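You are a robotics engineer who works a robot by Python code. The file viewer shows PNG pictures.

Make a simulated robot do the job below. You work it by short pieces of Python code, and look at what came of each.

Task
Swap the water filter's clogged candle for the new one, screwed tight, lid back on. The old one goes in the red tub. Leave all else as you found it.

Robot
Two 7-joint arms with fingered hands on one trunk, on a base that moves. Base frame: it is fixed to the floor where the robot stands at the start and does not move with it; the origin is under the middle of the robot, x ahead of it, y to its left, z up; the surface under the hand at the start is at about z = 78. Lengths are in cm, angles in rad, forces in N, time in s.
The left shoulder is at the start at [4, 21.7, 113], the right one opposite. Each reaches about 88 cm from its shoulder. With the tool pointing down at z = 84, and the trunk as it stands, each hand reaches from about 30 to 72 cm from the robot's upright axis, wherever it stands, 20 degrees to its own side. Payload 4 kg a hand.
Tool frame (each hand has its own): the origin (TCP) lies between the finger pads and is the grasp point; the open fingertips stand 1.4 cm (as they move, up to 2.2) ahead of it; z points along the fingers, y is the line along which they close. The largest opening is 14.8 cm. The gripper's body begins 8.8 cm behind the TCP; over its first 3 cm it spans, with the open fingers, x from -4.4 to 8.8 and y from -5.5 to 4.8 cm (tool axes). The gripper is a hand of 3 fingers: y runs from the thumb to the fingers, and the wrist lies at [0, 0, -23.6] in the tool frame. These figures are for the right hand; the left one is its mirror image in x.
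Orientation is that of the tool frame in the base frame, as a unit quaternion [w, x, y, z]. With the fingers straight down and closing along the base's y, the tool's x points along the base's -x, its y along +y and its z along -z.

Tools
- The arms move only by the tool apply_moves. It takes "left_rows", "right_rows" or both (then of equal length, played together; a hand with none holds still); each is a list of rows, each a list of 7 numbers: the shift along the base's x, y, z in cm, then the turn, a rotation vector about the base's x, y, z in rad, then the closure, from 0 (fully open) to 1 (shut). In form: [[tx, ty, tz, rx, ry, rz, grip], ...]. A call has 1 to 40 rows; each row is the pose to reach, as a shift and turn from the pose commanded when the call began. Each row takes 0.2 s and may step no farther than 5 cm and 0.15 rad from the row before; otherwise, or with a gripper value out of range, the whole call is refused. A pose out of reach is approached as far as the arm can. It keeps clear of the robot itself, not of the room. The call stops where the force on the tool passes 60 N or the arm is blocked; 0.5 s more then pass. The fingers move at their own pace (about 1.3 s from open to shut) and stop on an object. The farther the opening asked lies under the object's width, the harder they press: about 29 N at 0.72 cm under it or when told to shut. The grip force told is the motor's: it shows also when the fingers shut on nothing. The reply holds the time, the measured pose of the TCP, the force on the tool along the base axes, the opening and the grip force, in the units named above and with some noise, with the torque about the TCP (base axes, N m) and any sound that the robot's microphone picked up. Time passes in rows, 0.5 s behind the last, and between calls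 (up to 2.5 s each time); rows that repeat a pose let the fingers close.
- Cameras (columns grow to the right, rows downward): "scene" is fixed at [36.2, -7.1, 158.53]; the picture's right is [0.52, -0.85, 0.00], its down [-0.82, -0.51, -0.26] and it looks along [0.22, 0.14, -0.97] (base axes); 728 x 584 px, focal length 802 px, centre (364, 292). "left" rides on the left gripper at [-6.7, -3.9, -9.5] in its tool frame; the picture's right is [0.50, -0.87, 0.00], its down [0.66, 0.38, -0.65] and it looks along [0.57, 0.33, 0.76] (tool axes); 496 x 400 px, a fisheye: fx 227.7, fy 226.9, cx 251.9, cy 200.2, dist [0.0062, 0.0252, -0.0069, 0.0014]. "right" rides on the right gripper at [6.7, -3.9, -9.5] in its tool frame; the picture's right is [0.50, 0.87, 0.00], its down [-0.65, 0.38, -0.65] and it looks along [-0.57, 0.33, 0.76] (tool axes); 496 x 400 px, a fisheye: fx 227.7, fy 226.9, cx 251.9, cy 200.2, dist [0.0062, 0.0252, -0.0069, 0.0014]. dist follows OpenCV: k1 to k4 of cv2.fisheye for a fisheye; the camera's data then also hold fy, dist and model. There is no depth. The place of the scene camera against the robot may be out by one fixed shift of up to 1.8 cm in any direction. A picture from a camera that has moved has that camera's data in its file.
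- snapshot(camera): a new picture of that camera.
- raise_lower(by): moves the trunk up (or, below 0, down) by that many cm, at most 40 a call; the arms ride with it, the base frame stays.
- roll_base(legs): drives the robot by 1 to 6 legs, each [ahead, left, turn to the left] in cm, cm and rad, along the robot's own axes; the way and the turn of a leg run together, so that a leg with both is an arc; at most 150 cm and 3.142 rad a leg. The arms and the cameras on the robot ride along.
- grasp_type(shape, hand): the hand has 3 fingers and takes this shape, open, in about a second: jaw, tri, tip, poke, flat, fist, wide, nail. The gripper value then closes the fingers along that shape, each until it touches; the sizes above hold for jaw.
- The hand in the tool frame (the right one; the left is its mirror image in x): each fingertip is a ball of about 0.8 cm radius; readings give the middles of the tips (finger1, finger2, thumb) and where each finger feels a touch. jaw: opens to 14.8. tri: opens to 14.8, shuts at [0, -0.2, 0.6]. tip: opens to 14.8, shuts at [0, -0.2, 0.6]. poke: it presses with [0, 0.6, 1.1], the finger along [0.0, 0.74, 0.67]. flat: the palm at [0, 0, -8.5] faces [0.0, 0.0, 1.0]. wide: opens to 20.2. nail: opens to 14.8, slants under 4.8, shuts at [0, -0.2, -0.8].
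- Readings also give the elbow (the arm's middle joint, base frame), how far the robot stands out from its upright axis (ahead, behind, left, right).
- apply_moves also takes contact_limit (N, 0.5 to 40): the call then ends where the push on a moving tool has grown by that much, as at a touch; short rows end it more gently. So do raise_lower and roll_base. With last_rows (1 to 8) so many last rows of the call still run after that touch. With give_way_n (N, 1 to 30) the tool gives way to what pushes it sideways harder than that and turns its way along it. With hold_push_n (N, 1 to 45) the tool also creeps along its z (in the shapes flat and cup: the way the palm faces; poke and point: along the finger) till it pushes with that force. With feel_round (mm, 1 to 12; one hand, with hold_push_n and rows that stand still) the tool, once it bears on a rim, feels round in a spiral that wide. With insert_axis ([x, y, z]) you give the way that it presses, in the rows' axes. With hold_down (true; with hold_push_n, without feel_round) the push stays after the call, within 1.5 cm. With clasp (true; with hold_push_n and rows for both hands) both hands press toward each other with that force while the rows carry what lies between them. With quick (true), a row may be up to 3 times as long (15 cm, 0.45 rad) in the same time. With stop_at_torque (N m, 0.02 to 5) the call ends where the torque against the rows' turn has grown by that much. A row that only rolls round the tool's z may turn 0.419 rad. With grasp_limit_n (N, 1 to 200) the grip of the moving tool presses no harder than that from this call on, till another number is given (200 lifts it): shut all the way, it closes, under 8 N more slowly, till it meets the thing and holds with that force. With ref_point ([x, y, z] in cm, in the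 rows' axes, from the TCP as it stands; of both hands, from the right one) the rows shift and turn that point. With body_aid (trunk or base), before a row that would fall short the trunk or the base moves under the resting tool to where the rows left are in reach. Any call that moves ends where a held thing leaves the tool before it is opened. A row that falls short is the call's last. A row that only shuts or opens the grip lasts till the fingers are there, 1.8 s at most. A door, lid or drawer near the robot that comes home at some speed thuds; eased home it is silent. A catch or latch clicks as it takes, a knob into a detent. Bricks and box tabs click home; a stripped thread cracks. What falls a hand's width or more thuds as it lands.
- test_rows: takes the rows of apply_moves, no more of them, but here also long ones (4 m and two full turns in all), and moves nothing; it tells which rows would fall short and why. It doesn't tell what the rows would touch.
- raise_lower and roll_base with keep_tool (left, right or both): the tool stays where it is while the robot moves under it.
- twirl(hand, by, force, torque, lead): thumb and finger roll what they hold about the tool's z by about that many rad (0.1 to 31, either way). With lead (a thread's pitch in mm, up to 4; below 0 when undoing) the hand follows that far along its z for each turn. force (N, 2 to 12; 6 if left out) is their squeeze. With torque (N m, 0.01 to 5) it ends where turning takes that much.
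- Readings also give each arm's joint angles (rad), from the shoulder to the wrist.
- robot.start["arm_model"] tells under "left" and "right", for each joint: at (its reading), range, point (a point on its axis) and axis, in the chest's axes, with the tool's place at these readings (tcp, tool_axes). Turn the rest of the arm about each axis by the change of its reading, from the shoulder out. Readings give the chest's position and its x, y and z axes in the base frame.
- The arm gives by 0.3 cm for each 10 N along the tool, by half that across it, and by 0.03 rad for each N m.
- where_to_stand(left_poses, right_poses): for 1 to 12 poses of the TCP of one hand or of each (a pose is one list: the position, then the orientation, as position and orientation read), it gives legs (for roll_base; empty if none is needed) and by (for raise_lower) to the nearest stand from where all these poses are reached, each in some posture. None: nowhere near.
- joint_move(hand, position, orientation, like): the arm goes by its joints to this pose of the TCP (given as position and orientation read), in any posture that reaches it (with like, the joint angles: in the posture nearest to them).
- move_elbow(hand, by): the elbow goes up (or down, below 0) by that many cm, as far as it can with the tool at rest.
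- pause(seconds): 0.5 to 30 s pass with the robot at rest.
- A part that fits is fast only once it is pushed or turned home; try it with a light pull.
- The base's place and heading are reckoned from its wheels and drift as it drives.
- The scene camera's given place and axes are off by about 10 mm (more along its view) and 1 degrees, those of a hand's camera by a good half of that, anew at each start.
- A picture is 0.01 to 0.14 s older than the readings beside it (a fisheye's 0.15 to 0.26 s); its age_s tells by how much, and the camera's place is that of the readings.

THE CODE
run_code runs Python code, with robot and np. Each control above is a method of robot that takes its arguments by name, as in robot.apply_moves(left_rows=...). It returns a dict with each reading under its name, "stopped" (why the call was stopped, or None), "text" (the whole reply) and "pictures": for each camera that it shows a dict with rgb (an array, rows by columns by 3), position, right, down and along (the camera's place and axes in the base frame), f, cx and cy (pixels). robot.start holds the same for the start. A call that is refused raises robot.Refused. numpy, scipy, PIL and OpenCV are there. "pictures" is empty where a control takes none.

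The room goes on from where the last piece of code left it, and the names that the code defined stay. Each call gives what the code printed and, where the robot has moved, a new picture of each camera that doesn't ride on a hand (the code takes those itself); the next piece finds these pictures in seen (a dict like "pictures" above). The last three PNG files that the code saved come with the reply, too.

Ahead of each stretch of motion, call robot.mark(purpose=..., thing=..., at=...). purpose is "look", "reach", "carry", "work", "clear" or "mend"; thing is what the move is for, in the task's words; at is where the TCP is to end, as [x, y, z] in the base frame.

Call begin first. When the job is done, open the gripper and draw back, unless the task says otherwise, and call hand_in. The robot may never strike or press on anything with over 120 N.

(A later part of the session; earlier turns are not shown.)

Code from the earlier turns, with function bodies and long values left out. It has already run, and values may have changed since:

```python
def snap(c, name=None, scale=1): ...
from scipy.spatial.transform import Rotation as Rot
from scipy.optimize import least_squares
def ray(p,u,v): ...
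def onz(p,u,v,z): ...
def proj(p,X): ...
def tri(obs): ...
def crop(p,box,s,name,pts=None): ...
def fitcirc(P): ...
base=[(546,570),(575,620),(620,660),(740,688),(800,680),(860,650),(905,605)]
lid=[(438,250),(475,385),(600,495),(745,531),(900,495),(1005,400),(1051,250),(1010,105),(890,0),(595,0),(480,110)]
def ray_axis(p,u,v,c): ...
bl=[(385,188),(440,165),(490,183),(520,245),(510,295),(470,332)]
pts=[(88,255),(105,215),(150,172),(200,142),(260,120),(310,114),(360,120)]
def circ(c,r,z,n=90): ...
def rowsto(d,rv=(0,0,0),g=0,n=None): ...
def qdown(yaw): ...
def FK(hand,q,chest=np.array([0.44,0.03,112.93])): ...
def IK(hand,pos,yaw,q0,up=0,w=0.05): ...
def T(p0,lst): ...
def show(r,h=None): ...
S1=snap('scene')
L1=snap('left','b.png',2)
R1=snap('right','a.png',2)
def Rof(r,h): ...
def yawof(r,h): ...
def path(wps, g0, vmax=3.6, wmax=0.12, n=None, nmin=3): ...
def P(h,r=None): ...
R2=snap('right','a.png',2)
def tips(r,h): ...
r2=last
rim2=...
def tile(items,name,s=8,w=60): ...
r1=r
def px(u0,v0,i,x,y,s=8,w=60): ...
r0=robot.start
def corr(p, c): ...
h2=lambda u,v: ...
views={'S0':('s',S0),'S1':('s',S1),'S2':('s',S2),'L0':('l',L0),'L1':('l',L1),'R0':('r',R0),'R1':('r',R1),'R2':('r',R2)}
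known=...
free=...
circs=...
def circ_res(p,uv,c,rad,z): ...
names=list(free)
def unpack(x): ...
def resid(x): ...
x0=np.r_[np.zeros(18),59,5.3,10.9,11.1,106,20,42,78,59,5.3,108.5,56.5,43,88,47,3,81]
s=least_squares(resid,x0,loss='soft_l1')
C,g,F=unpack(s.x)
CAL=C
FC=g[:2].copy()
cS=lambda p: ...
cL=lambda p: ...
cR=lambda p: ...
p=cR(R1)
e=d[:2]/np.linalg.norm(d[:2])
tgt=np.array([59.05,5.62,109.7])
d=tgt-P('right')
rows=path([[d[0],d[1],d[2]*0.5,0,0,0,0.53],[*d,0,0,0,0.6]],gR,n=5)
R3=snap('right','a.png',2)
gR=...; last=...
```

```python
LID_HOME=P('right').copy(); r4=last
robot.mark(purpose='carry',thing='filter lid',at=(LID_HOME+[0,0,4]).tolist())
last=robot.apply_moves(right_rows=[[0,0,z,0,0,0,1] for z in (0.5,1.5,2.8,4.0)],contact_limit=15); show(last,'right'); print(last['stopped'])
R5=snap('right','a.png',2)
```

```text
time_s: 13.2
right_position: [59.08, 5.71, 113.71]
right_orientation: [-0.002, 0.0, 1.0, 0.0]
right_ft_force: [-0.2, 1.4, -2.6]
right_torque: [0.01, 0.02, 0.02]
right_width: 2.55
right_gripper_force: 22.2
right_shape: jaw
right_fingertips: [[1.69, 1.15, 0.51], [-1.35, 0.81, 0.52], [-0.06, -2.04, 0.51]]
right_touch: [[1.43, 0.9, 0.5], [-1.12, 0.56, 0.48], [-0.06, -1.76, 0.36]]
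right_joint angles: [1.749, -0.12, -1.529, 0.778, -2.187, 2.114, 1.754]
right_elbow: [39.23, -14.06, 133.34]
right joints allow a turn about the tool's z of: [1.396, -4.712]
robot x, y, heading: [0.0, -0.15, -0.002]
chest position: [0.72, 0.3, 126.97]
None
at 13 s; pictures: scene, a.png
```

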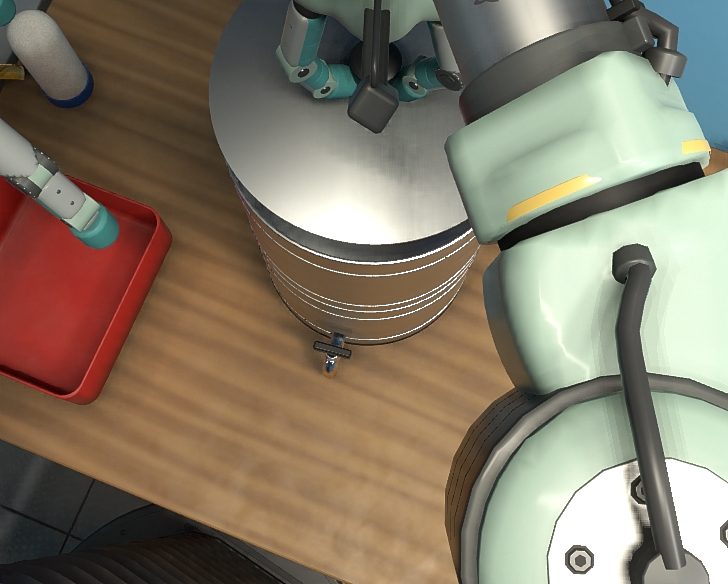

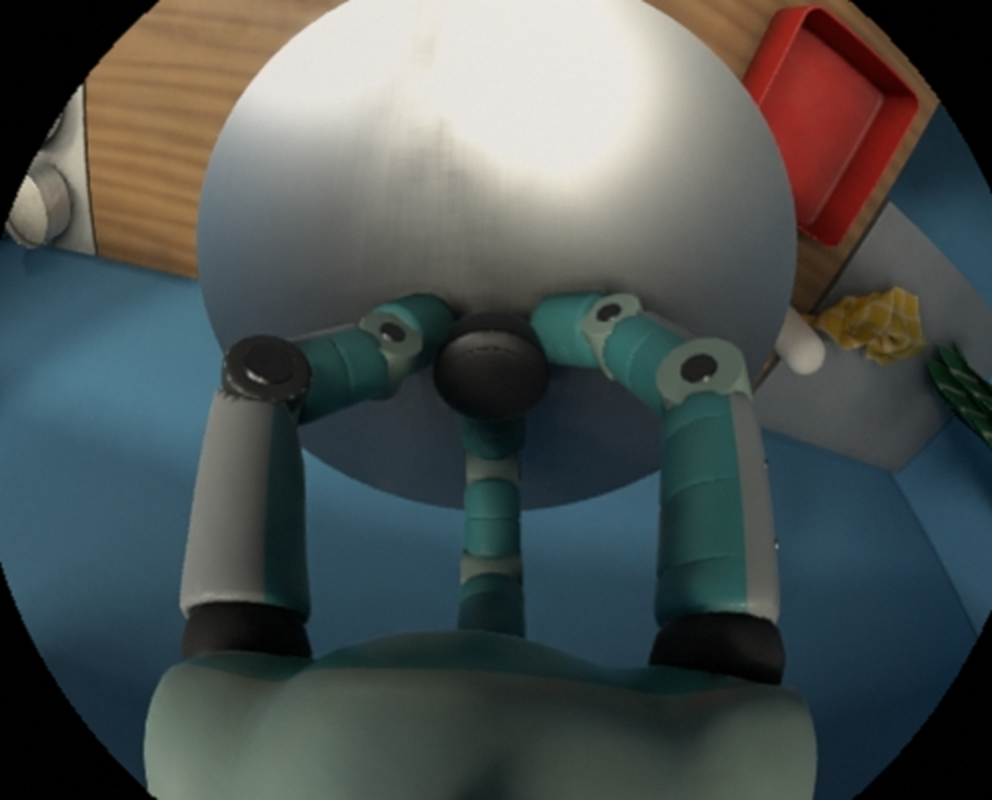

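```python
tgt=np.array([56.0,-23.0,114.5])
robot.mark(purpose='carry',thing='filter lid',at=tgt.tolist())
d=tgt-P('right')
last=robot.apply_moves(right_rows=path([[-0.3,-3,1.0,0,0,0,1],[*d,0,0,0,1]],1,vmax=3.2)); show(last,'right'); print(last['stopped'])
S3=snap('scene'); crop(S3,(200,0,550,300),3,'a.png'); R6=snap('right','b.png',2)
```

```text
time_s: 16.8
right_position: [56.13, -23.16, 114.52]
right_orientation: [-0.001, 0.0, 1.0, 0.0]
right_ft_force: [0.1, 0.5, -1.5]
right_torque: [0.0, 0.0, 0.05]
right_width: 2.59
right_gripper_force: 21.8
right_shape: jaw
right_fingertips: [[1.69, 1.15, 0.51], [-1.35, 0.81, 0.52], [-0.06, -2.04, 0.51]]
right_touch: [[1.46, 1.0, 0.57], [-1.06, 0.6, 0.61], [-0.09, -1.76, 0.35]]
right_joint angles: [1.765, 0.637, -1.536, 1.438, -2.189, 2.159, 1.634]
right_elbow: [34.51, -41.03, 133.37]
right joints allow a turn about the tool's z of: [1.745, -4.712]
robot x, y, heading: [0.0, -0.15, -0.002]
chest position: [0.7, 0.06, 127.18]
None
at 17 s; pictures: scene, a.png, b.png
```

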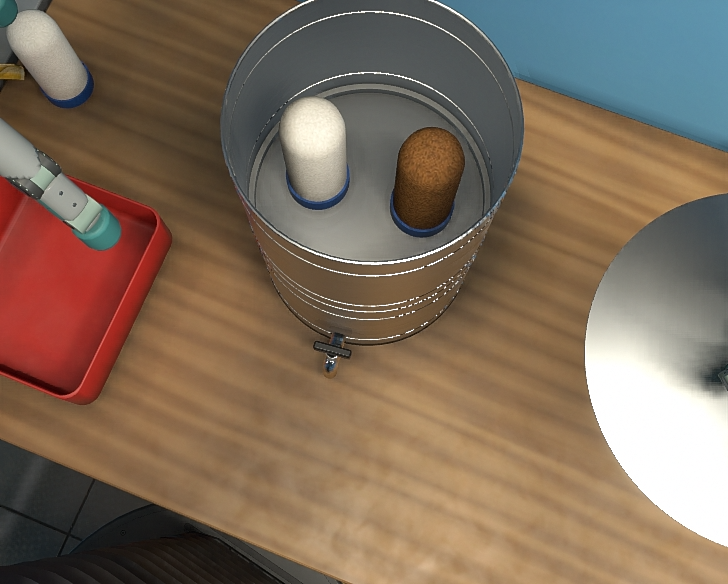

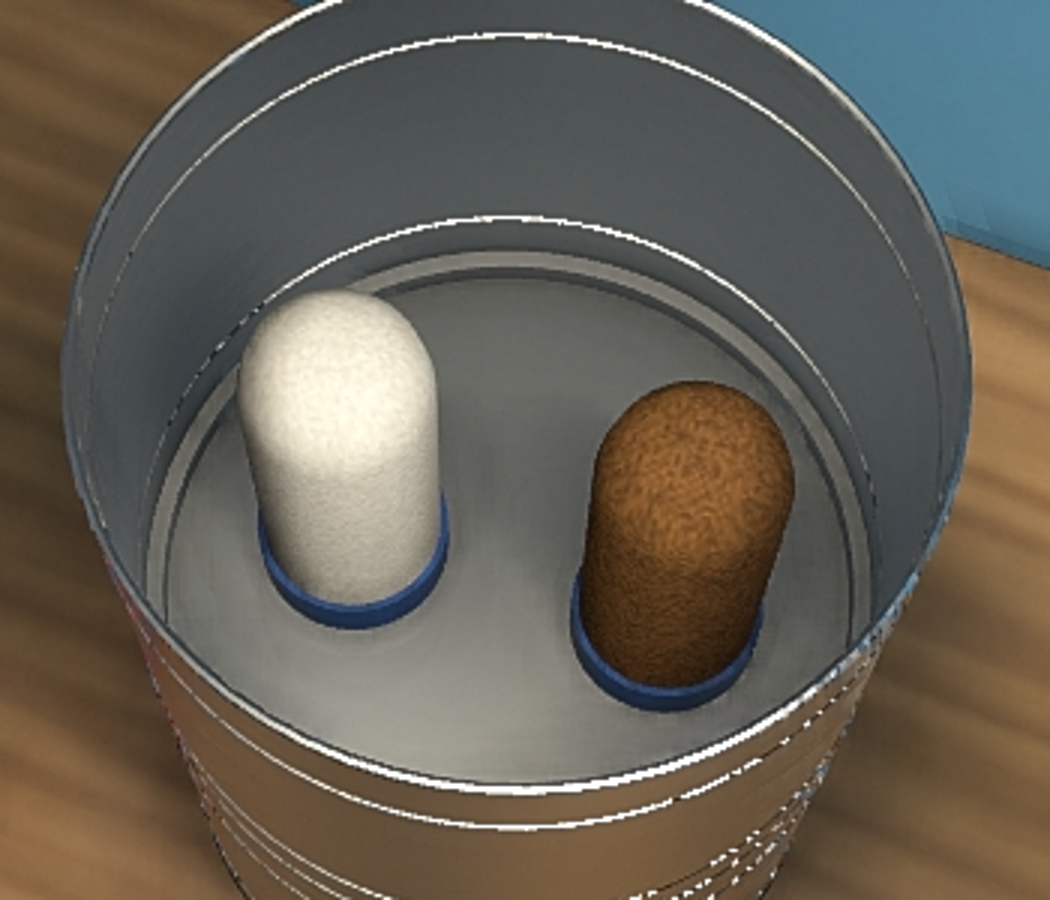

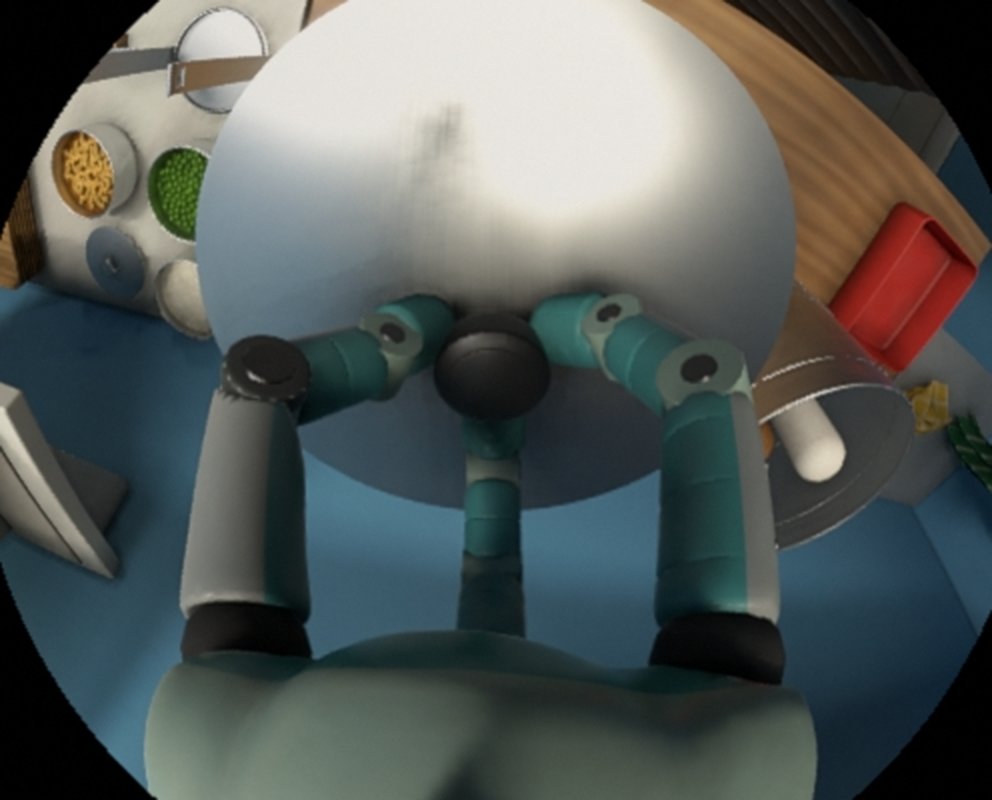

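```python
S3c=cS(S3)
def c3(u,v): return (200+u/3-.5,v/3-.5)
def sph_fit(p,uv):
    D=np.array([ray(p,u,v)[1] for u,v in uv]); n=np.linalg.lstsq(D,np.ones(len(D)),rcond=None)[0]
    ca=1/np.linalg.norm(n); return n*ca,np.arccos(ca)
wtop=[c3(*a) for a in [(239,385),(250,345),(280,307),(335,289),(390,305),(422,340),(437,385)]]
btop=[c3(*a) for a in [(594,470),(606,432),(640,396),(695,380),(750,396),(782,432),(795,485)]]
ntop=[(u/8-.5,v/8-.5) for u,v in [(50,270),(62,330),(95,405),(135,115),(200,83),(270,77),(350,93),(420,150)]]
nm=['w','b','n']
for n,uv,p in zip(nm,(wtop,btop,ntop),(S3c,S3c,cS(S1))):
    d,a=sph_fit(p,uv); print(n,a,[p['position']+d*rr/np.sin(a) for rr in (2.4,2.5,2.6)])
wb=[c3(*a) for a in [(260,540),(268,575),(300,612),(352,629),(410,611),(440,575),(448,535)]]
bb=[c3(*a) for a in [(571,620),(580,660),(615,697),(665,711),(715,697),(748,665)]]
nb=[(u/8-.5,v/8-.5) for u,v in [(748,680),(735,750),(680,815),(600,857),(540,864),(450,842),(390,797)]]
print('new',fitcirc([onz(cS(S1),u,v,78.4) for u,v in nb]))
for z in (88,89,90,91,92):
    a=fitcirc([onz(S3c,u,v,z) for u,v in wb]); b=fitcirc([onz(S3c,u,v,z) for u,v in bb]); print(z,a[:2],b[:2],(a[0]+b[0])/2,np.linalg.norm(a[0]-b[0]))
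rim=[c3(*a) for a in [(62,370),(85,245),(170,105),(300,8),(740,8),(860,105),(945,230),(972,380),(935,545),(860,655),(700,765),(520,797),(340,760),(170,650),(100,535)]]
for z in (106,106.5,107): print(z,fitcirc([onz(S3c,u,v,z) for u,v in rim]))
crop(R6,(370,170,470,290),8,'a.png',proj(cR(R6),circ(FC,10.5,106.5)))
```

```text
w 0.040002424558476836 [array([ 57.068,   9.549, 103.914]), array([ 57.924,  10.257, 101.674]), array([58.78 , 10.965, 99.434])]
b 0.041093809048817216 [array([ 59.399,   0.891, 104.573]), array([ 60.352,   1.238, 102.361]), array([ 61.305,   1.586, 100.148])]
n 0.02871730179563531 [array([55.694, 40.175, 91.715]), array([56.493, 42.159, 88.967]), array([57.291, 44.144, 86.219])]
new (array([56.839, 42.833]), np.float64(2.627238417011273), array([-0.029,  0.034,  0.002,  0.009, -0.015, -0.03 ,  0.028]))
88 (array([59.183, 11.359]), np.float64(2.9133098041454546)) (array([62.076,  1.836]), np.float64(2.8861998547055188)) [60.629  6.597] 9.95316598510677
89 (array([58.858, 11.089]), np.float64(2.8714978963730085)) (array([61.709,  1.702]), np.float64(2.8447770297216866)) [60.283  6.396] 9.810317854909673
90 (array([58.532, 10.819]), np.float64(2.829685988601136)) (array([61.342,  1.569]), np.float64(2.803354204738574)) [59.937  6.194] 9.667469724710394
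91 (array([58.207, 10.549]), np.float64(2.7878740808289733)) (array([60.975,  1.436]), np.float64(2.7619313797557132)) [59.591  5.993] 9.524621594511162
92 (array([57.882, 10.279]), np.float64(2.746062173055635)) (array([60.609,  1.303]), np.float64(2.720508554774328)) [59.245  5.791] 9.381773464310815
106 (array([59.293,  5.79 ]), np.float64(10.756979098118604), array([-0.025, -0.037, -0.013,  0.022,  0.139, -0.05 ,  0.005, -0.078, -0.062, -0.024,  0.081,  0.058, -0.008,  0.072, -0.081]))
106.5 (array([59.072,  5.662]), np.float64(10.652899225364406), array([-0.025, -0.037, -0.013,  0.021,  0.138, -0.05 ,  0.004, -0.077, -0.062, -0.024,  0.08 ,  0.057, -0.008,  0.071, -0.08 ]))
107 (array([58.852,  5.534]), np.float64(10.548819352610277), array([-0.025, -0.036, -0.013,  0.021,  0.136, -0.049,  0.004, -0.077, -0.061, -0.023,  0.08 ,  0.057, -0.008,  0.07 , -0.079]))
at 17 s; pictures: a.png
```

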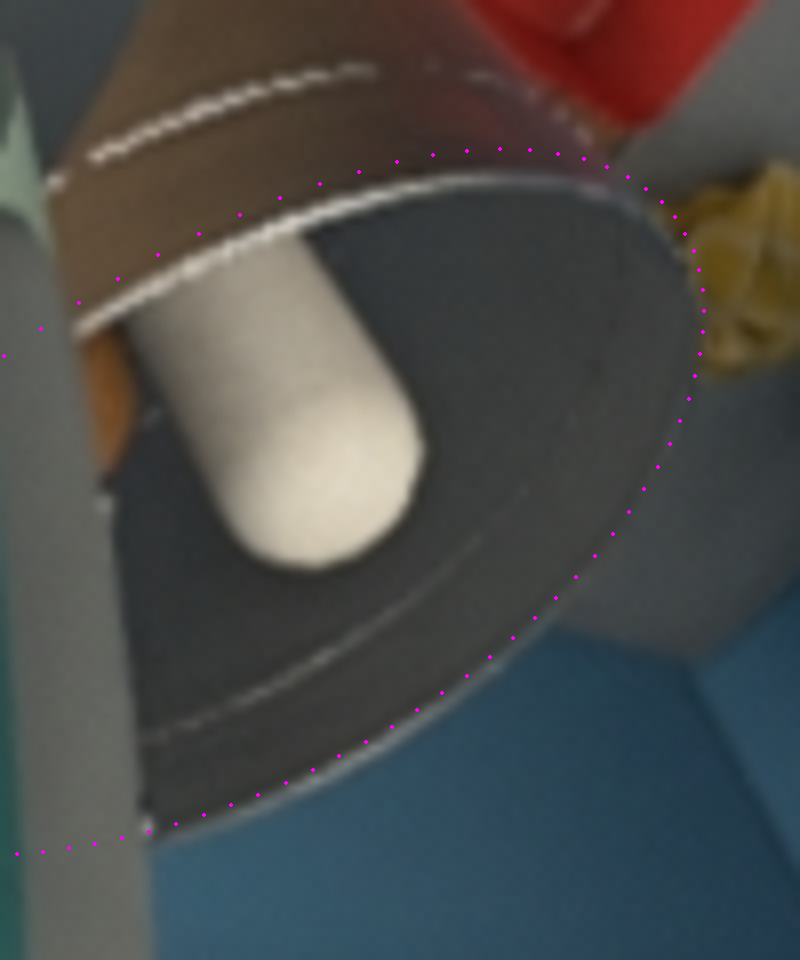

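```python
def toolcam(p,r,h):
    R=Rof(r,h); q=dict(p); q['position']=R.inv().apply(p['position']-P(h,r))
    for k in ('right','down','along'): q[k]=R.inv().apply(p[k])
    return q
TR=toolcam(cR(R2),r2,'right'); TL=toolcam(cL(L1),r1,'left')
print(TR['position'],TL['position'])
def onfinger(T,u,v,az,off):
    e=np.array([np.cos(az),np.sin(az),0]); n=np.array([-np.sin(az),np.cos(az),0])
    o,d=ray(T,u,v); sg=np.sign(o@n); t=(sg*off-o@n)/(d@n); X=o+t*d; return np.array([X@e,X[2]])
for nme,f1,th in [('14.8',[(769,257),(794,358)],[(213,259),(186,360)]),('8.14',[(699,280),(781,358)],[(305,298),(189,357)]),('5.96',[(662,290),(751,358)],[(338,311),(214,357)]),('2.59',[(608,311),(699,368)],[(390,331),(266,366)])]:
    print(nme,[onfinger(TR,*h2(*a),np.radians(30),1.0) for a in f1],[onfinger(TR,*h2(*a),np.radians(-90),1.0) for a in th])
crop(R3,(270,110,430,330),5,'a.png',None)
for a in [(584,300),(640,265),(690,272),(745,328),(797,360),(805,420),(800,520),(785,622),(668,612),(690,420),(706,375)]:
    print(a,onfinger(TR,*h2(*a),np.radians(30),0.0),onfinger(TR,*h2(*a),np.radians(30),1.0))
```

```text
[  6.816  -3.422 -10.114] [-6.46  -3.694 -9.635]
14.8 [array([ 7.31 , -2.165]), array([ 6.305, -5.035])] [array([ 7.296, -2.012]), array([ 6.166, -4.949])]
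8.14 [array([ 5.736, -1.921]), array([ 6.121, -4.921])] [array([ 4.989, -1.997]), array([ 6.157, -4.86 ])]
5.96 [array([ 4.932, -1.702]), array([ 5.69, -4.65])] [array([ 4.21 , -1.954]), array([ 5.779, -4.626])]
2.59 [array([ 3.664, -1.593]), array([ 4.826, -4.383])] [array([ 2.985, -1.864]), array([ 4.88 , -4.327])]
(584, 300) [3.036 1.039] [ 3.217 -0.711]
(640, 265) [4.901 1.542] [ 4.79  -0.287]
(690, 272) [5.96  0.116] [ 5.682 -1.49 ]
(745, 328) [ 6.229 -2.748] [ 5.909 -3.904]
(797, 360) [ 6.723 -4.167] [ 6.326 -5.1  ]
(805, 420) [ 6.207 -5.495] [ 5.891 -6.219]
(800, 520) [ 5.381 -7.134] [ 5.194 -7.601]
(785, 622) [ 4.683 -8.483] [ 4.606 -8.738]
(668, 612) [ 3.163 -7.816] [ 3.324 -8.176]
(690, 420) [ 4.365 -4.501] [ 4.338 -5.382]
(706, 375) [ 5.005 -3.578] [ 4.877 -4.603]
at 17 s; pictures: a.png
```

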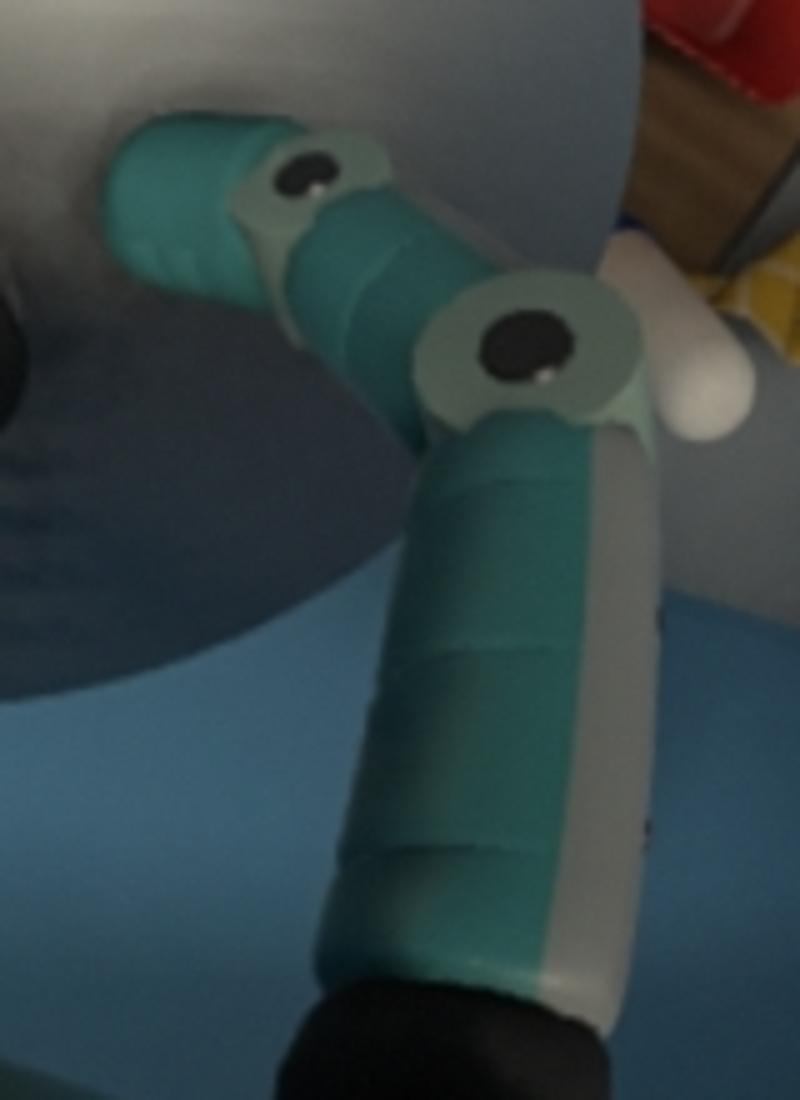

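```python
tgt=np.array([60.4,1.25,110.0]); yaw=np.radians(-43)
d=tgt-P('left'); rv=np.array([0,0,yaw])-yawof(last,'left')*[0,0,1]
rows=path([[d[0]*0.8,d[1]*0.8,d[2]*0.55,*(rv*0.8),0.5],[*d,*rv,0.57]],0,vmax=3.6)
print(len(rows),robot.test_rows(left_rows=rows)['text'])
print(robot.test_rows(left_rows=[[*d,*rv,0.57],[d[0],d[1],d[2]+9,0,0,2.0,0.57]])['text'])
robot.mark(purpose='reach',thing='clogged candle',at=tgt.tolist())
last=robot.apply_moves(left_rows=rows); gL=0.57; show(last,'left'); r7=last
L7=snap('left','a.png',2); S7=snap('scene'); R7=snap('right'); crop(R7,(370,170,470,290),8,'b.png')
```

```text
10 every row is in reach
left fingertips at the last pose, as now bent (base frame): [[68.1, -0.5, 109.6], [57.7, 9.2, 109.6], [54.5, -4.7, 109.6]]
every row is in reach
left fingertips at the last pose, as now bent (base frame): [[53.4, 6.1, 118.6], [59.4, -6.8, 118.6], [67.6, 4.7, 118.6]]
time_s: 20.1
left_position: [60.09, 1.29, 110.13]
left_orientation: [0.0, 0.365, 0.931, -0.003]
left_ft_force: [0.3, 0.1, 0.1]
left_torque: [0.01, 0.0, 0.0]
left_width: 6.27
left_gripper_force: 0.0
left_shape: jaw
left_fingertips: [[-3.51, 1.99, 0.6], [3.35, 1.99, 0.63], [0.01, -3.99, 0.61]]
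left_joint angles: [1.74, 0.086, -1.676, 1.012, -2.002, 1.922, -2.021]
left_elbow: [40.17, 21.98, 133.11]
left joints allow a turn about the tool's z of: [0.873, -5.411]
robot x, y, heading: [0.0, -0.15, -0.002]
chest position: [0.68, -0.18, 127.17]
at 20 s; pictures: scene, a.png, b.png
```

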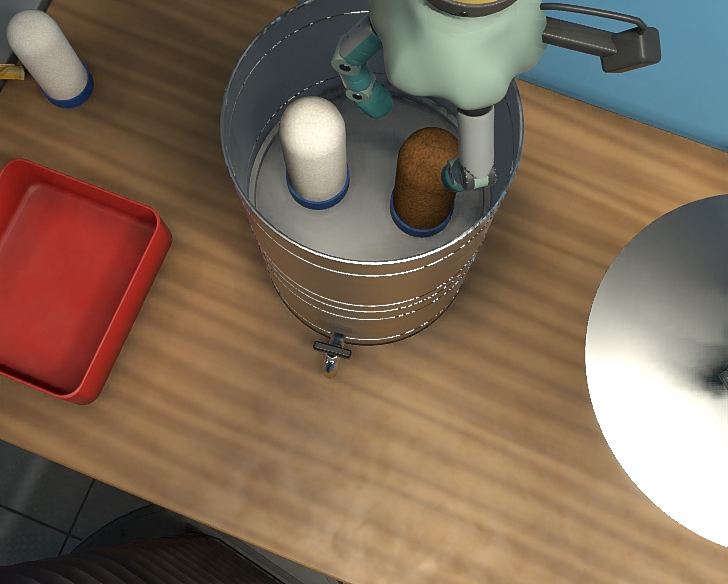

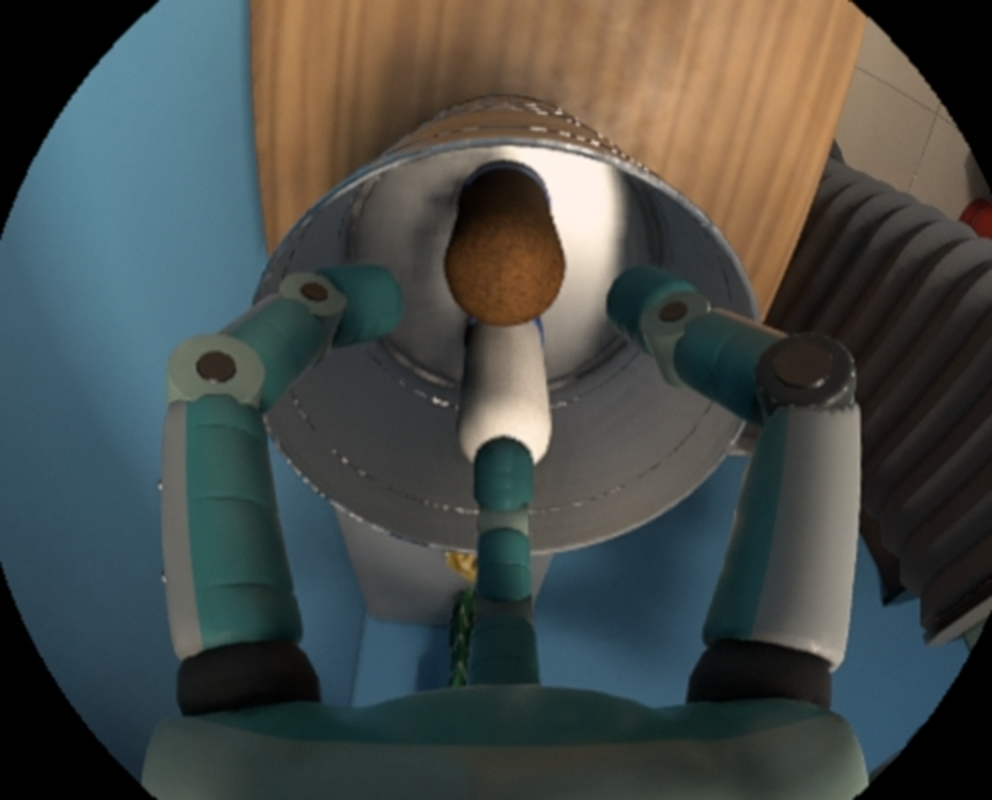

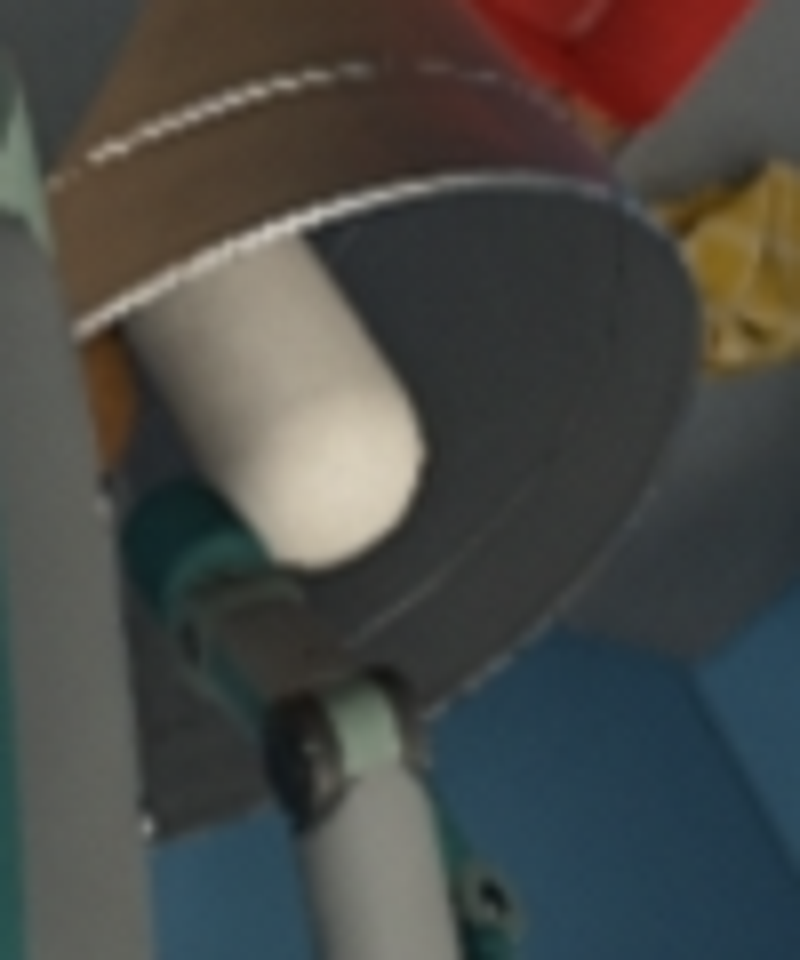

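```python
def sil(p,c,rad,n=40):
    c=np.array(c,float); d=c-p['position']; D=np.linalg.norm(d); d/=D
    a=np.cross(d,[0.3,0.1,1]); a/=np.linalg.norm(a); b=np.cross(d,a); t=np.linspace(0,2*np.pi,n,endpoint=False)
    k=rad*np.sqrt(1-(rad/D)**2); cc=c-d*rad**2/D
    return proj(p,cc+k*(np.outer(np.cos(t),a)+np.outer(np.sin(t),b)))
L7c=cL(L7)
crop(L7,(120,40,390,290),5,'a.png',np.r_[sil(L7c,(60.4,1.24,102.3),2.49),sil(L7c,(57.75,10.1,102.3),2.49),proj(L7c,circ(FC,10.65,106.5)),proj(L7c,tips(r7,'left')),proj(L7c,circ((60.4,1.24),2.7,92.5,30))])
crop(S7,(320,0,540,240),5,'b.png',proj(cS(S7),tips(r7,'left')))
```

```text
at 20 s; pictures: a.png, b.png
```

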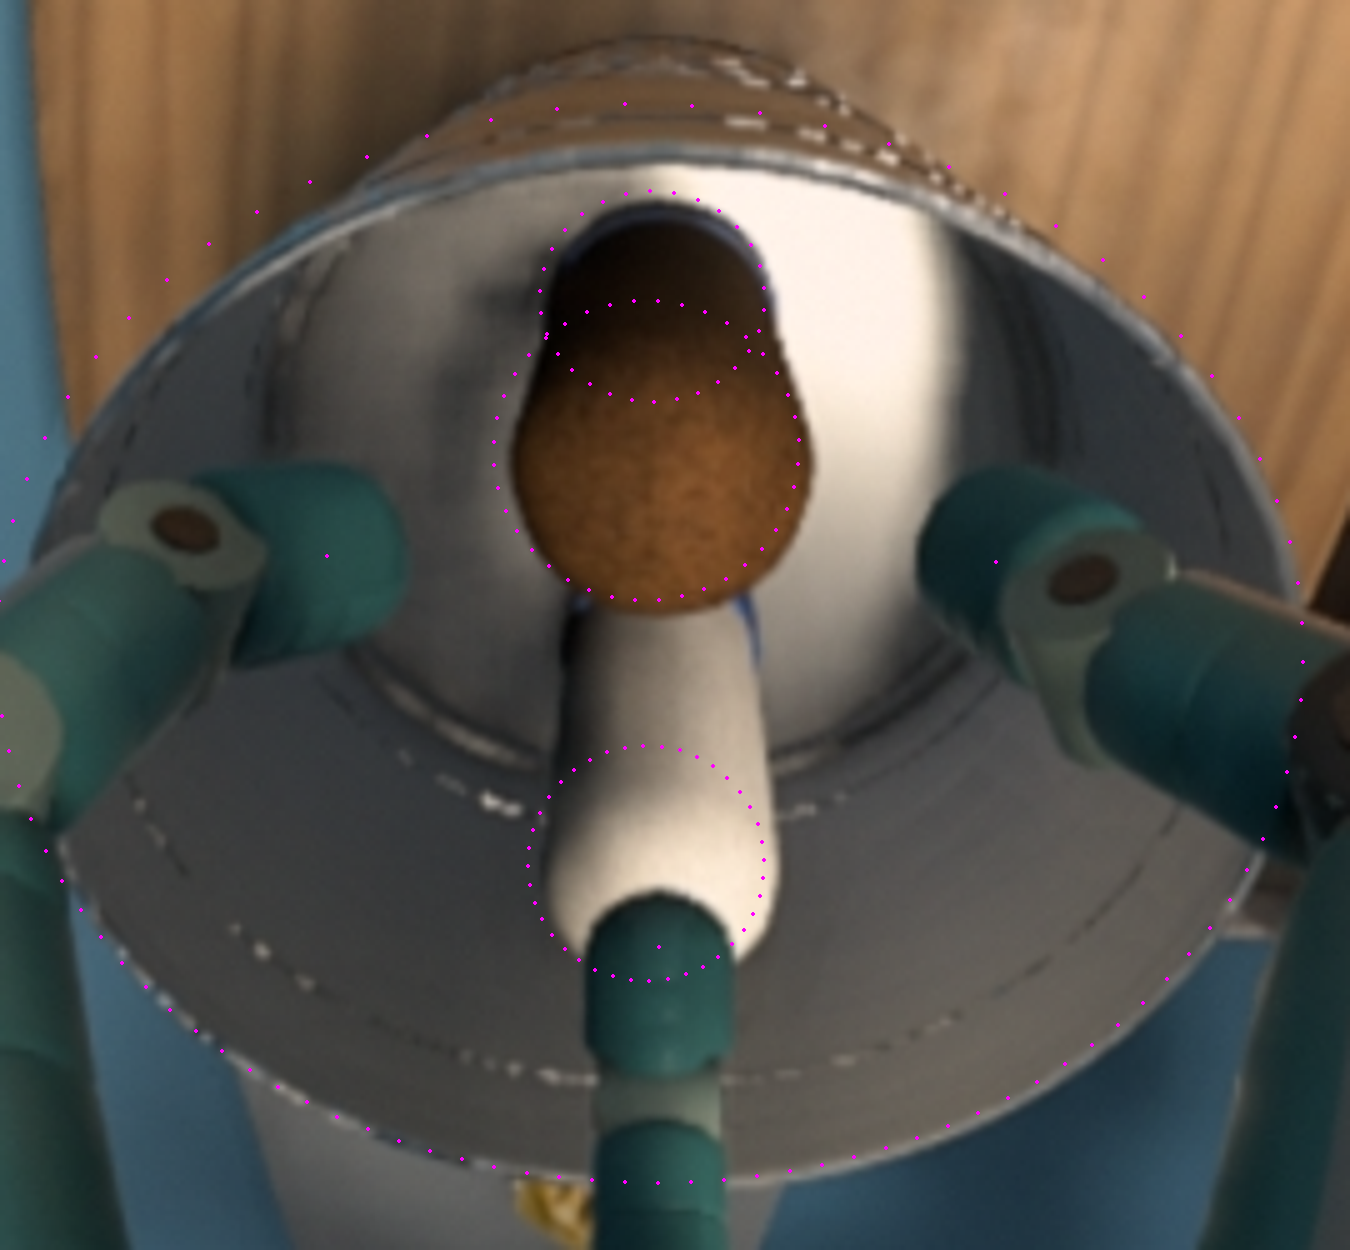

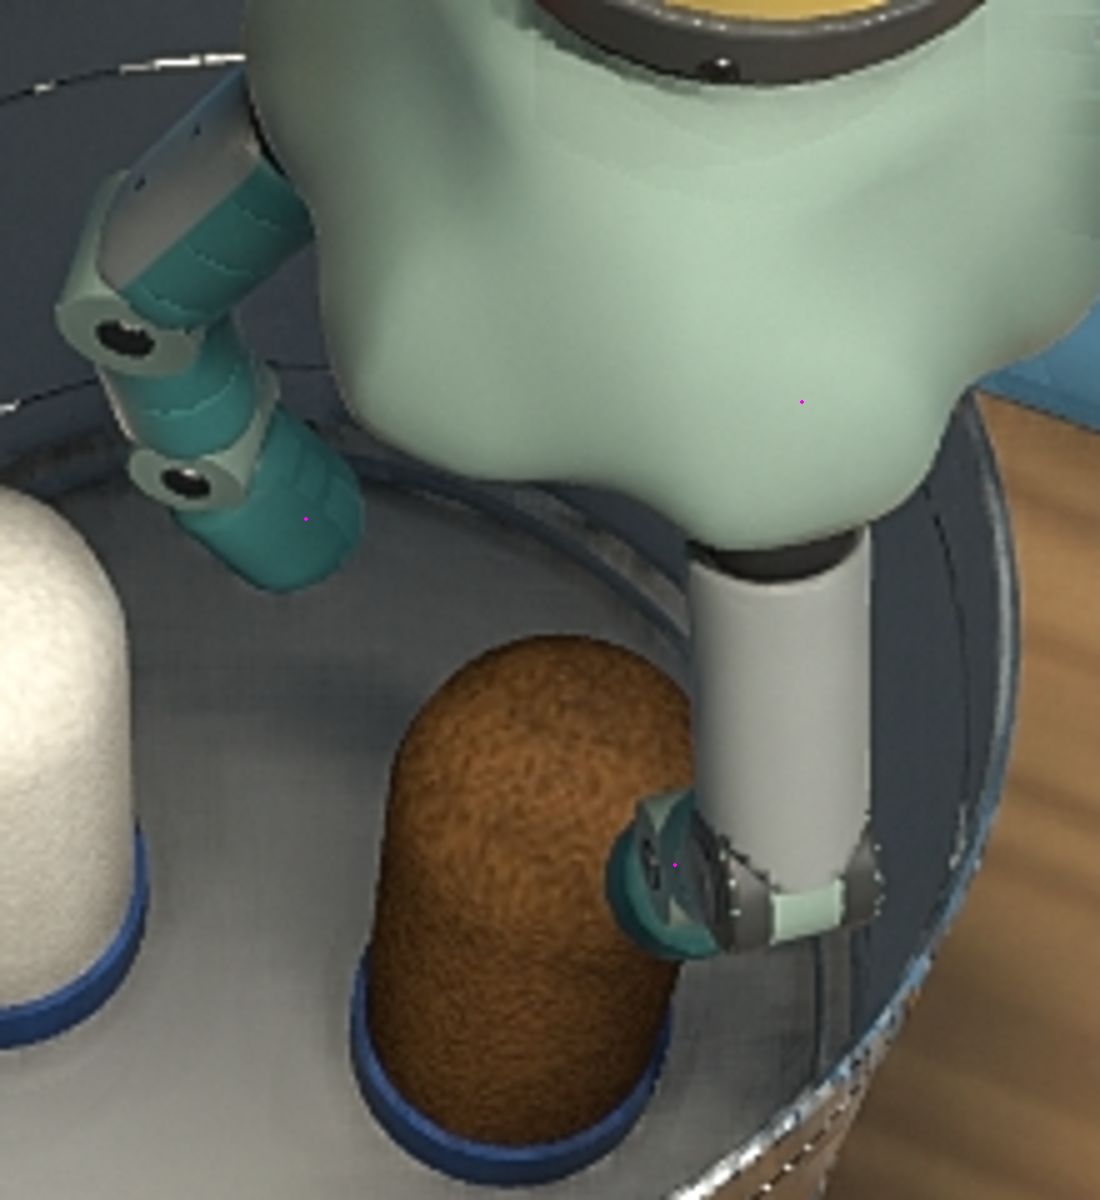

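```python
l7=lambda u,v:(120+u/5-.5,40+v/5-.5)
r6=lambda u,v:(370+u/8-.5,170+v/8-.5)
views.update({'L7':('l',L7),'S3':('s',S3),'S7':('s',S7),'R6':('r',R6)})
t7=tips(r7,'left')
known2=known+[('L7',t7[0],l7(325,548),1.5),('L7',t7[1],l7(660,962),1.5),('L7',t7[2],l7(1003,550),1.5),('S7',t7[1],(320+292/5-.5,520/5-.5),2),('S7',t7[2],(320+682/5-.5,883/5-.5),2)]
rimobs=[('S3',rim),('L7',[l7(*a) for a in [(35,545),(110,392),(200,290),(350,200),(500,160),(670,143),(850,168),(1000,222),(1150,335),(1250,470),(1300,600),(1265,860),(1200,955),(1050,1082),(880,1160),(740,1185),(560,1182),(400,1145),(250,1070),(130,968),(62,850)]]),
 ('R6',[r6(*a) for a in [(80,322),(250,235),(420,178),(540,172),(640,205),(692,270),(697,350),(650,500),(560,620),(400,740),(250,810),(160,838)]])]
sphobs={'b':[('S3',btop),('L7',[l7(*a) for a in [(511,465),(522,525),(560,582),(615,610),(665,617),(720,606),(775,567),(805,515),(815,462)]])],
 'w':[('S3',wtop),('L7',[l7(*a) for a in [(543,870),(553,920),(582,957),(742,960),(768,920),(779,865)]]),('R6',[r6(*a) for a in [(228,515),(262,556),(315,570),(370,550),(412,495),(425,450)]])],
 'n':[('S1',ntop),('L0',[(20+u/6-.5,50+v/6-.5) for u,v in [(150,375),(165,320),(200,282),(165,425),(200,457),(240,465),(285,447)]]),('L1',[(80+u/12-.5,50+v/12-.5) for u,v in [(177,435),(200,360),(250,303),(195,505),(245,560),(310,578),(370,560)]])]}
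baseobs={'b':[('S3',bb),('L7',[l7(*a) for a in [(553,270),(590,222),(660,200),(725,218),(765,265)]])],'w':[('S3',wb)],'n':[('S1',nb),('L0',[(20+u/6-.5,50+v/6-.5) for u,v in bl[1:5]])]}
def sph_res(p,uv,c,rad):
    d=np.array(c)-p['position']; D=np.linalg.norm(d); d/=D
    return [(np.arccos(ray(p,u,v)[1]@d)-np.arcsin(rad/D))*p['f'] for u,v in uv]
vk=[k for k in views if k[0]!='S']
def unpack2(x):
    C={'s':x[0:6],'l':x[6:12],'r':x[12:18]}; g=x[18:23]; F=x[23:35].reshape(-1,3)
    m=dict(zip('rimr rimz cr br H zb bx by wx wy nx ny'.split(),x[35:47])); E=dict(zip(vk,x[47:].reshape(-1,6)))
    return C,g,F,m,E
def resid2(x):
    C,g,F,m,E=unpack2(x); V0={k:corr(p,C[c]) for k,(c,p) in views.items()}; V={k:(corr(v,E[k]) if k in E else v) for k,v in V0.items()}; o=[]
    o+=list(C['s'][:3]/1.2)+list(C['s'][3:]/0.015)
    for c in 'lr': o+=list(C[c][:3]/0.45)+list(C[c][3:]/0.009)
    for k in vk: o+=list(E[k][:3]/0.1)+list(E[k][3:]/0.002)
    for k,X,uv,s in known2: o+=list((proj(V0[k],X)[0]-uv)/s)
    for n,X in zip(names,F):
        for k,uv in free[n]: o+=list((proj(V[k],X)[0]-uv)/(1.2 if n!='ctop' else 30))
    zt=F[0][2]
    for k,uv in circs['base']: o+=circ_res(V[k],uv,g[:2],g[2],zt+0.2)
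    for k,uv in circs['lid']: o+=circ_res(V[k],uv,g[:2],g[3],g[4])
    for k,uv in rimobs: o+=circ_res(V[k],uv,g[:2],m['rimr'],m['rimz'])
    for n in 'bwn':
        c=np.array([m[n+'x'],m[n+'y']]); z0=zt if n=='n' else m['zb']
        for k,uv in sphobs[n]: o+=[e/0.6 for e in sph_res(V[k],uv,[*c,z0+m['H']],m['cr'])]
        for k,uv in baseobs[n]: o+=[e/0.8 for e in circ_res(V[k],uv,c,m['br'],z0)]
    o+=list((F[1][:2]-g[:2])/0.1); o.append((zt-78)/0.7)
    return np.array(o)
x0=np.r_[s.x,10.65,106.5,2.49,2.7,9.8,92.5,60.4,1.24,57.7,10.1,56.8,43,np.zeros(6*len(vk))]
s2=least_squares(resid2,x0,loss='soft_l1'); C2,g2,F2,m2,E2=unpack2(s2.x)
print(C2,g2,F2,{k:round(v,2) for k,v in m2.items()},E2['L7'],np.sqrt((s2.fun**2).mean()))
print('offset',np.array([m2['bx'],m2['by']])-g2[:2],np.array([m2['wx'],m2['wy']])-g2[:2])
CAL=C2
L7c=corr(cL(L7),E2['L7']); FC=g2[:2].copy()
crop(L7,(120,40,390,290),5,'a.png',np.r_[sil(L7c,(m2['bx'],m2['by'],m2['zb']+m2['H']),m2['cr']),sil(L7c,(m2['wx'],m2['wy'],m2['zb']+m2['H']),m2['cr']),proj(L7c,circ(FC,m2['rimr'],m2['rimz'])),proj(L7c,circ(FC,m2['rimr']-.3,m2['rimz'])),proj(L7c,tips(r7,'left')),proj(L7c,circ((m2['bx'],m2['by']),m2['br'],m2['zb'],30))])
```

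```text
{'s': array([ 0.518, -0.306,  1.003, -0.01 ,  0.002, -0.021]), 'l': array([ 0.064,  0.171,  0.036,  0.001, -0.002, -0.003]), 'r': array([ 0.399,  0.574, -0.499, -0.009,  0.   , -0.002])} [ 58.881   5.678  10.61   10.626 106.942] [[ 19.705  42.135  78.137]
 [ 58.919   5.679 109.942]
 [ 56.466  43.02   88.203]
 [ 46.981   2.036  83.847]] {'rimr': np.float64(10.51), 'rimz': np.float64(106.76), 'cr': np.float64(2.48), 'br': np.float64(2.7), 'H': np.float64(9.62), 'zb': np.float64(92.92), 'bx': np.float64(60.2), 'by': np.float64(1.28), 'wx': np.float64(57.47), 'wy': np.float64(10.03), 'nx': np.float64(56.57), 'ny': np.float64(42.95)} [-0.05  -0.107 -0.181  0.    -0.    -0.001] 0.6474502585365737
offset [ 1.315 -4.401] [-1.41   4.349]
at 20 s; pictures: a.png
```

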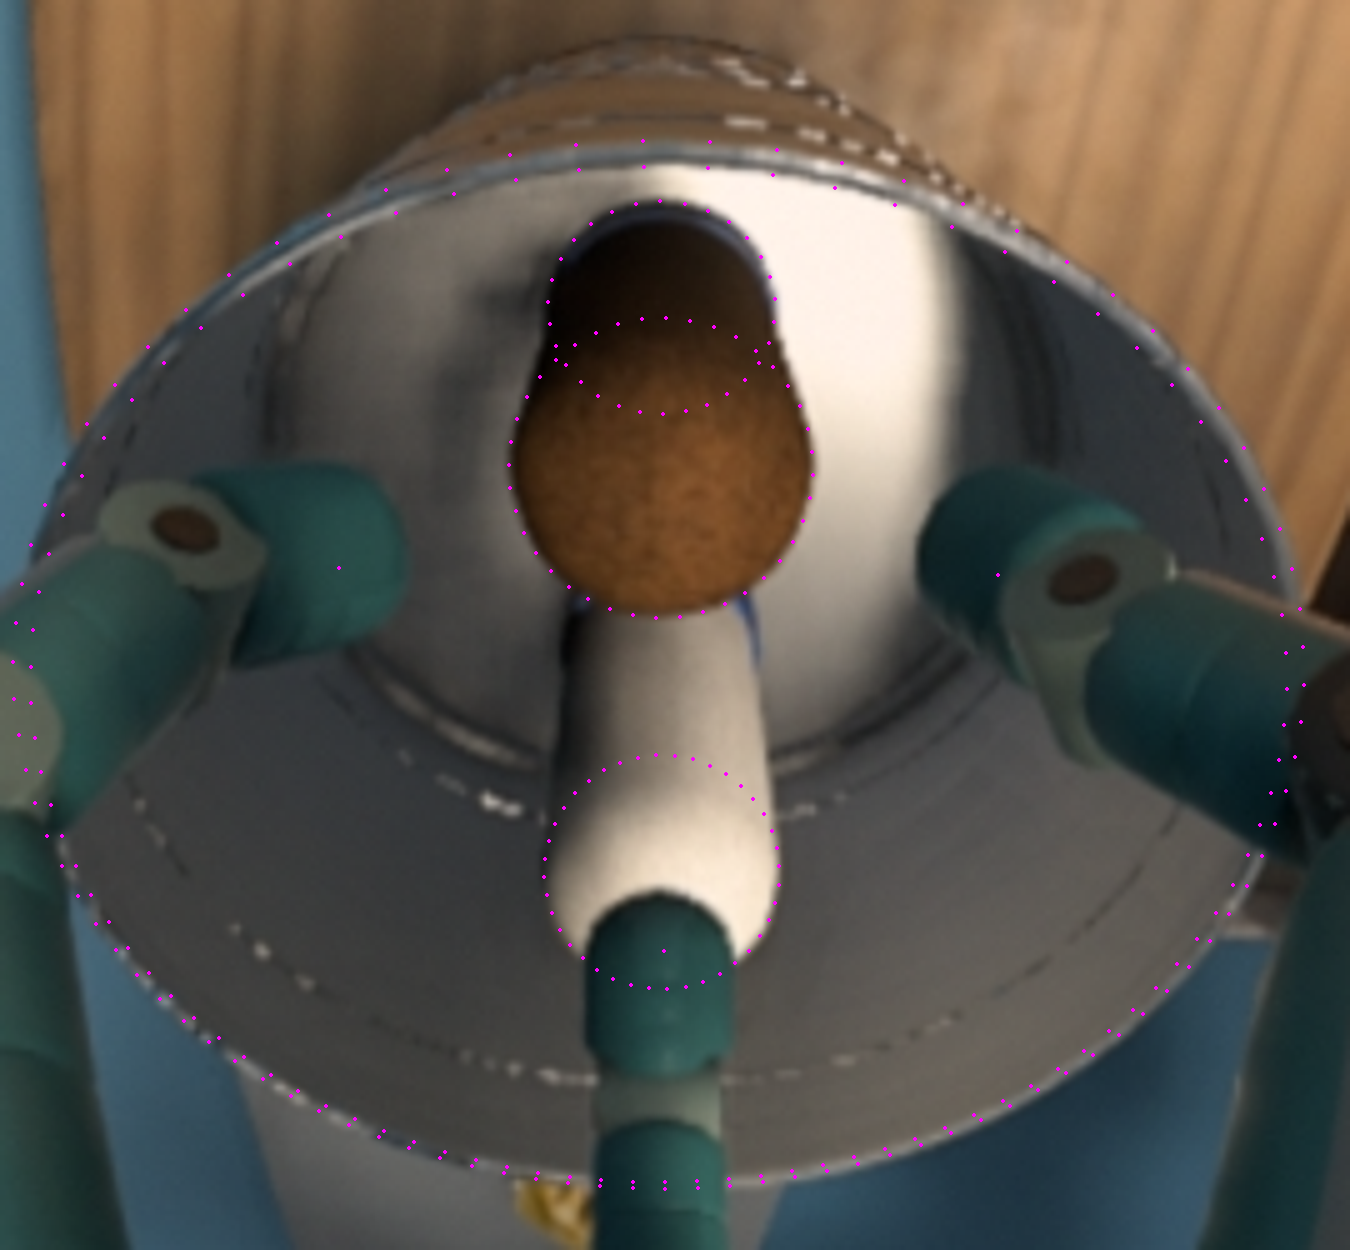

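```python
TL=toolcam(cL(L7),r7,'left')
print([onfinger(TL,*h2(*a),np.radians(150),0.95) for a in [(314,291),(216,366)]],[onfinger(TL,*h2(*a),np.radians(-90),0.95) for a in [(673,312),(801,366)]])
BC=np.array([m2['bx'],m2['by']]); ZS=m2['zb']+m2['H']; RIMZ=m2['rimz']; RIN=10.2; CR=2.48
from scipy.interpolate import interp1d
fin=interp1d([2.06,3.81,4.85,8.2],[[3.66,-1.59,4.83,-4.38],[4.93,-1.70,5.69,-4.65],[5.74,-1.92,6.12,-4.92],[7.31,-2.16,6.3,-5.03]],axis=0)
thu=interp1d([2.12,3.79,4.79,8.2],[[2.99,-1.86,4.88,-4.33],[4.21,-1.95,5.78,-4.63],[4.99,-2.0,6.16,-4.86],[7.3,-2.01,6.17,-4.95]],axis=0)
AZ=np.radians([150,30,-90])   # left hand: finger1, finger2, thumb in tool axes
Rd=Rot.from_quat([0,1,0,0])
def handpts(rt):
    out=[]
    for i,(a,r_) in enumerate(zip(AZ,rt)):
        j=(thu if i==2 else fin)(r_); K=np.array([[r_,0.6],j[:2],j[2:],[4.0,-8.8]])
        Q=np.concatenate([np.linspace(K[k],K[k+1],12) for k in range(3)])
        out.append(np.c_[Q[:,0]*np.cos(a),Q[:,0]*np.sin(a),Q[:,1]])
    return out
def clear(pos,R,rt):
    res=[]
    for Q in handpts(rt):
        X=R.apply(Q)+pos; rr=np.linalg.norm(X[:,:2]-FC,axis=1); dz=np.maximum(X[:,2]-RIMZ,0)
        res.append((np.hypot(np.maximum(RIN-rr,0),dz)-np.where(dz==0,np.maximum(rr-RIN,0),0)-0.9).min())
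    return np.array(res)
def grip_pose(lam,tau,taz,yaw,dz=0):
    # hand leans by tau toward base azimuth taz (at yaw 0) about the dome's centre
    Rt=Rot.from_rotvec(np.radians(tau)*np.array([-np.sin(np.radians(taz)),np.cos(np.radians(taz)),0]))
    R=Rot.from_rotvec([0,0,np.radians(yaw)])*Rt*Rd
    h=(CR+0.8)*np.sin(np.radians(lam))+0.6
    return np.array([*BC,ZS+dz])+R.apply([0,0,-h]),R
def best_range(lam,tau,taz,marg):
    rt=[(CR+0.8)*np.cos(np.radians(max(lam,0)))]*3
    ys=np.arange(-180,540,3); ok=np.array([clear(*grip_pose(lam,tau,taz,y),rt).min()>marg for y in ys])
    best=(0,0,0); i=0
    while i<len(ys):
        if ok[i]:
            j=i
            while j+1<len(ys) and ok[j+1]: j+=1
            if ys[j]-ys[i]>best[0]: best=(ys[j]-ys[i],ys[i],ys[j])
            i=j
        i+=1
    return [int(b) for b in best]
for lam in (0,10,15,20,25,30):
    rt=[(CR+0.8)*np.cos(np.radians(lam))]*3
    print(lam,'upright min clear',np.array([clear(*grip_pose(lam,0,0,y),rt) for y in range(0,360,4)]).min(0),best_range(lam,0,0,0.3),'| away from thumb',[best_range(lam,t,90,0.3) for t in (4,8)],'| toward f1',[best_range(lam,t,20,0.3) for t in (6,10,14)])
```

```text
[array([ 5.21 , -1.396]), array([ 5.884, -4.49 ])] [array([ 4.535, -1.723]), array([ 5.997, -4.516])]
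0 upright min clear [-0.454 -0.454 -0.308] [27, -177, -150] | away from thumb [[45, -54, -9], [135, -51, 84]] | toward f1 [[57, 48, 105], [78, 42, 120], [150, 33, 183]]
10 upright min clear [-0.262 -0.262  0.007] [48, -63, -15] | away from thumb [[147, -57, 90], [141, -54, 87]] | toward f1 [[84, 30, 114], [222, -33, 189], [207, -24, 183]]
15 upright min clear [-0.144 -0.144  0.186] [63, -66, -3] | away from thumb [[156, -60, 96], [147, -57, 90]] | toward f1 [[168, -45, 123], [228, -36, 192], [210, -27, 183]]
20 upright min clear [-0.01  -0.01   0.382] [177, -72, 105] | away from thumb [[165, -66, 99], [153, -60, 93]] | toward f1 [[252, -48, 204], [231, -36, 195], [210, -27, 183]]
25 upright min clear [0.142 0.142 0.573] [195, -81, 114] | away from thumb [[177, -72, 105], [165, -66, 99]] | toward f1 [[261, -54, 207], [237, -39, 198], [216, -30, 186]]
30 upright min clear [0.294 0.294 0.782] [231, -99, 132] | away from thumb [[195, -81, 114], [177, -72, 105]] | toward f1 [[270, -57, 213], [246, -45, 201], [222, -33, 189]]
at 20 s; pictures: none, as the robot has not moved
```

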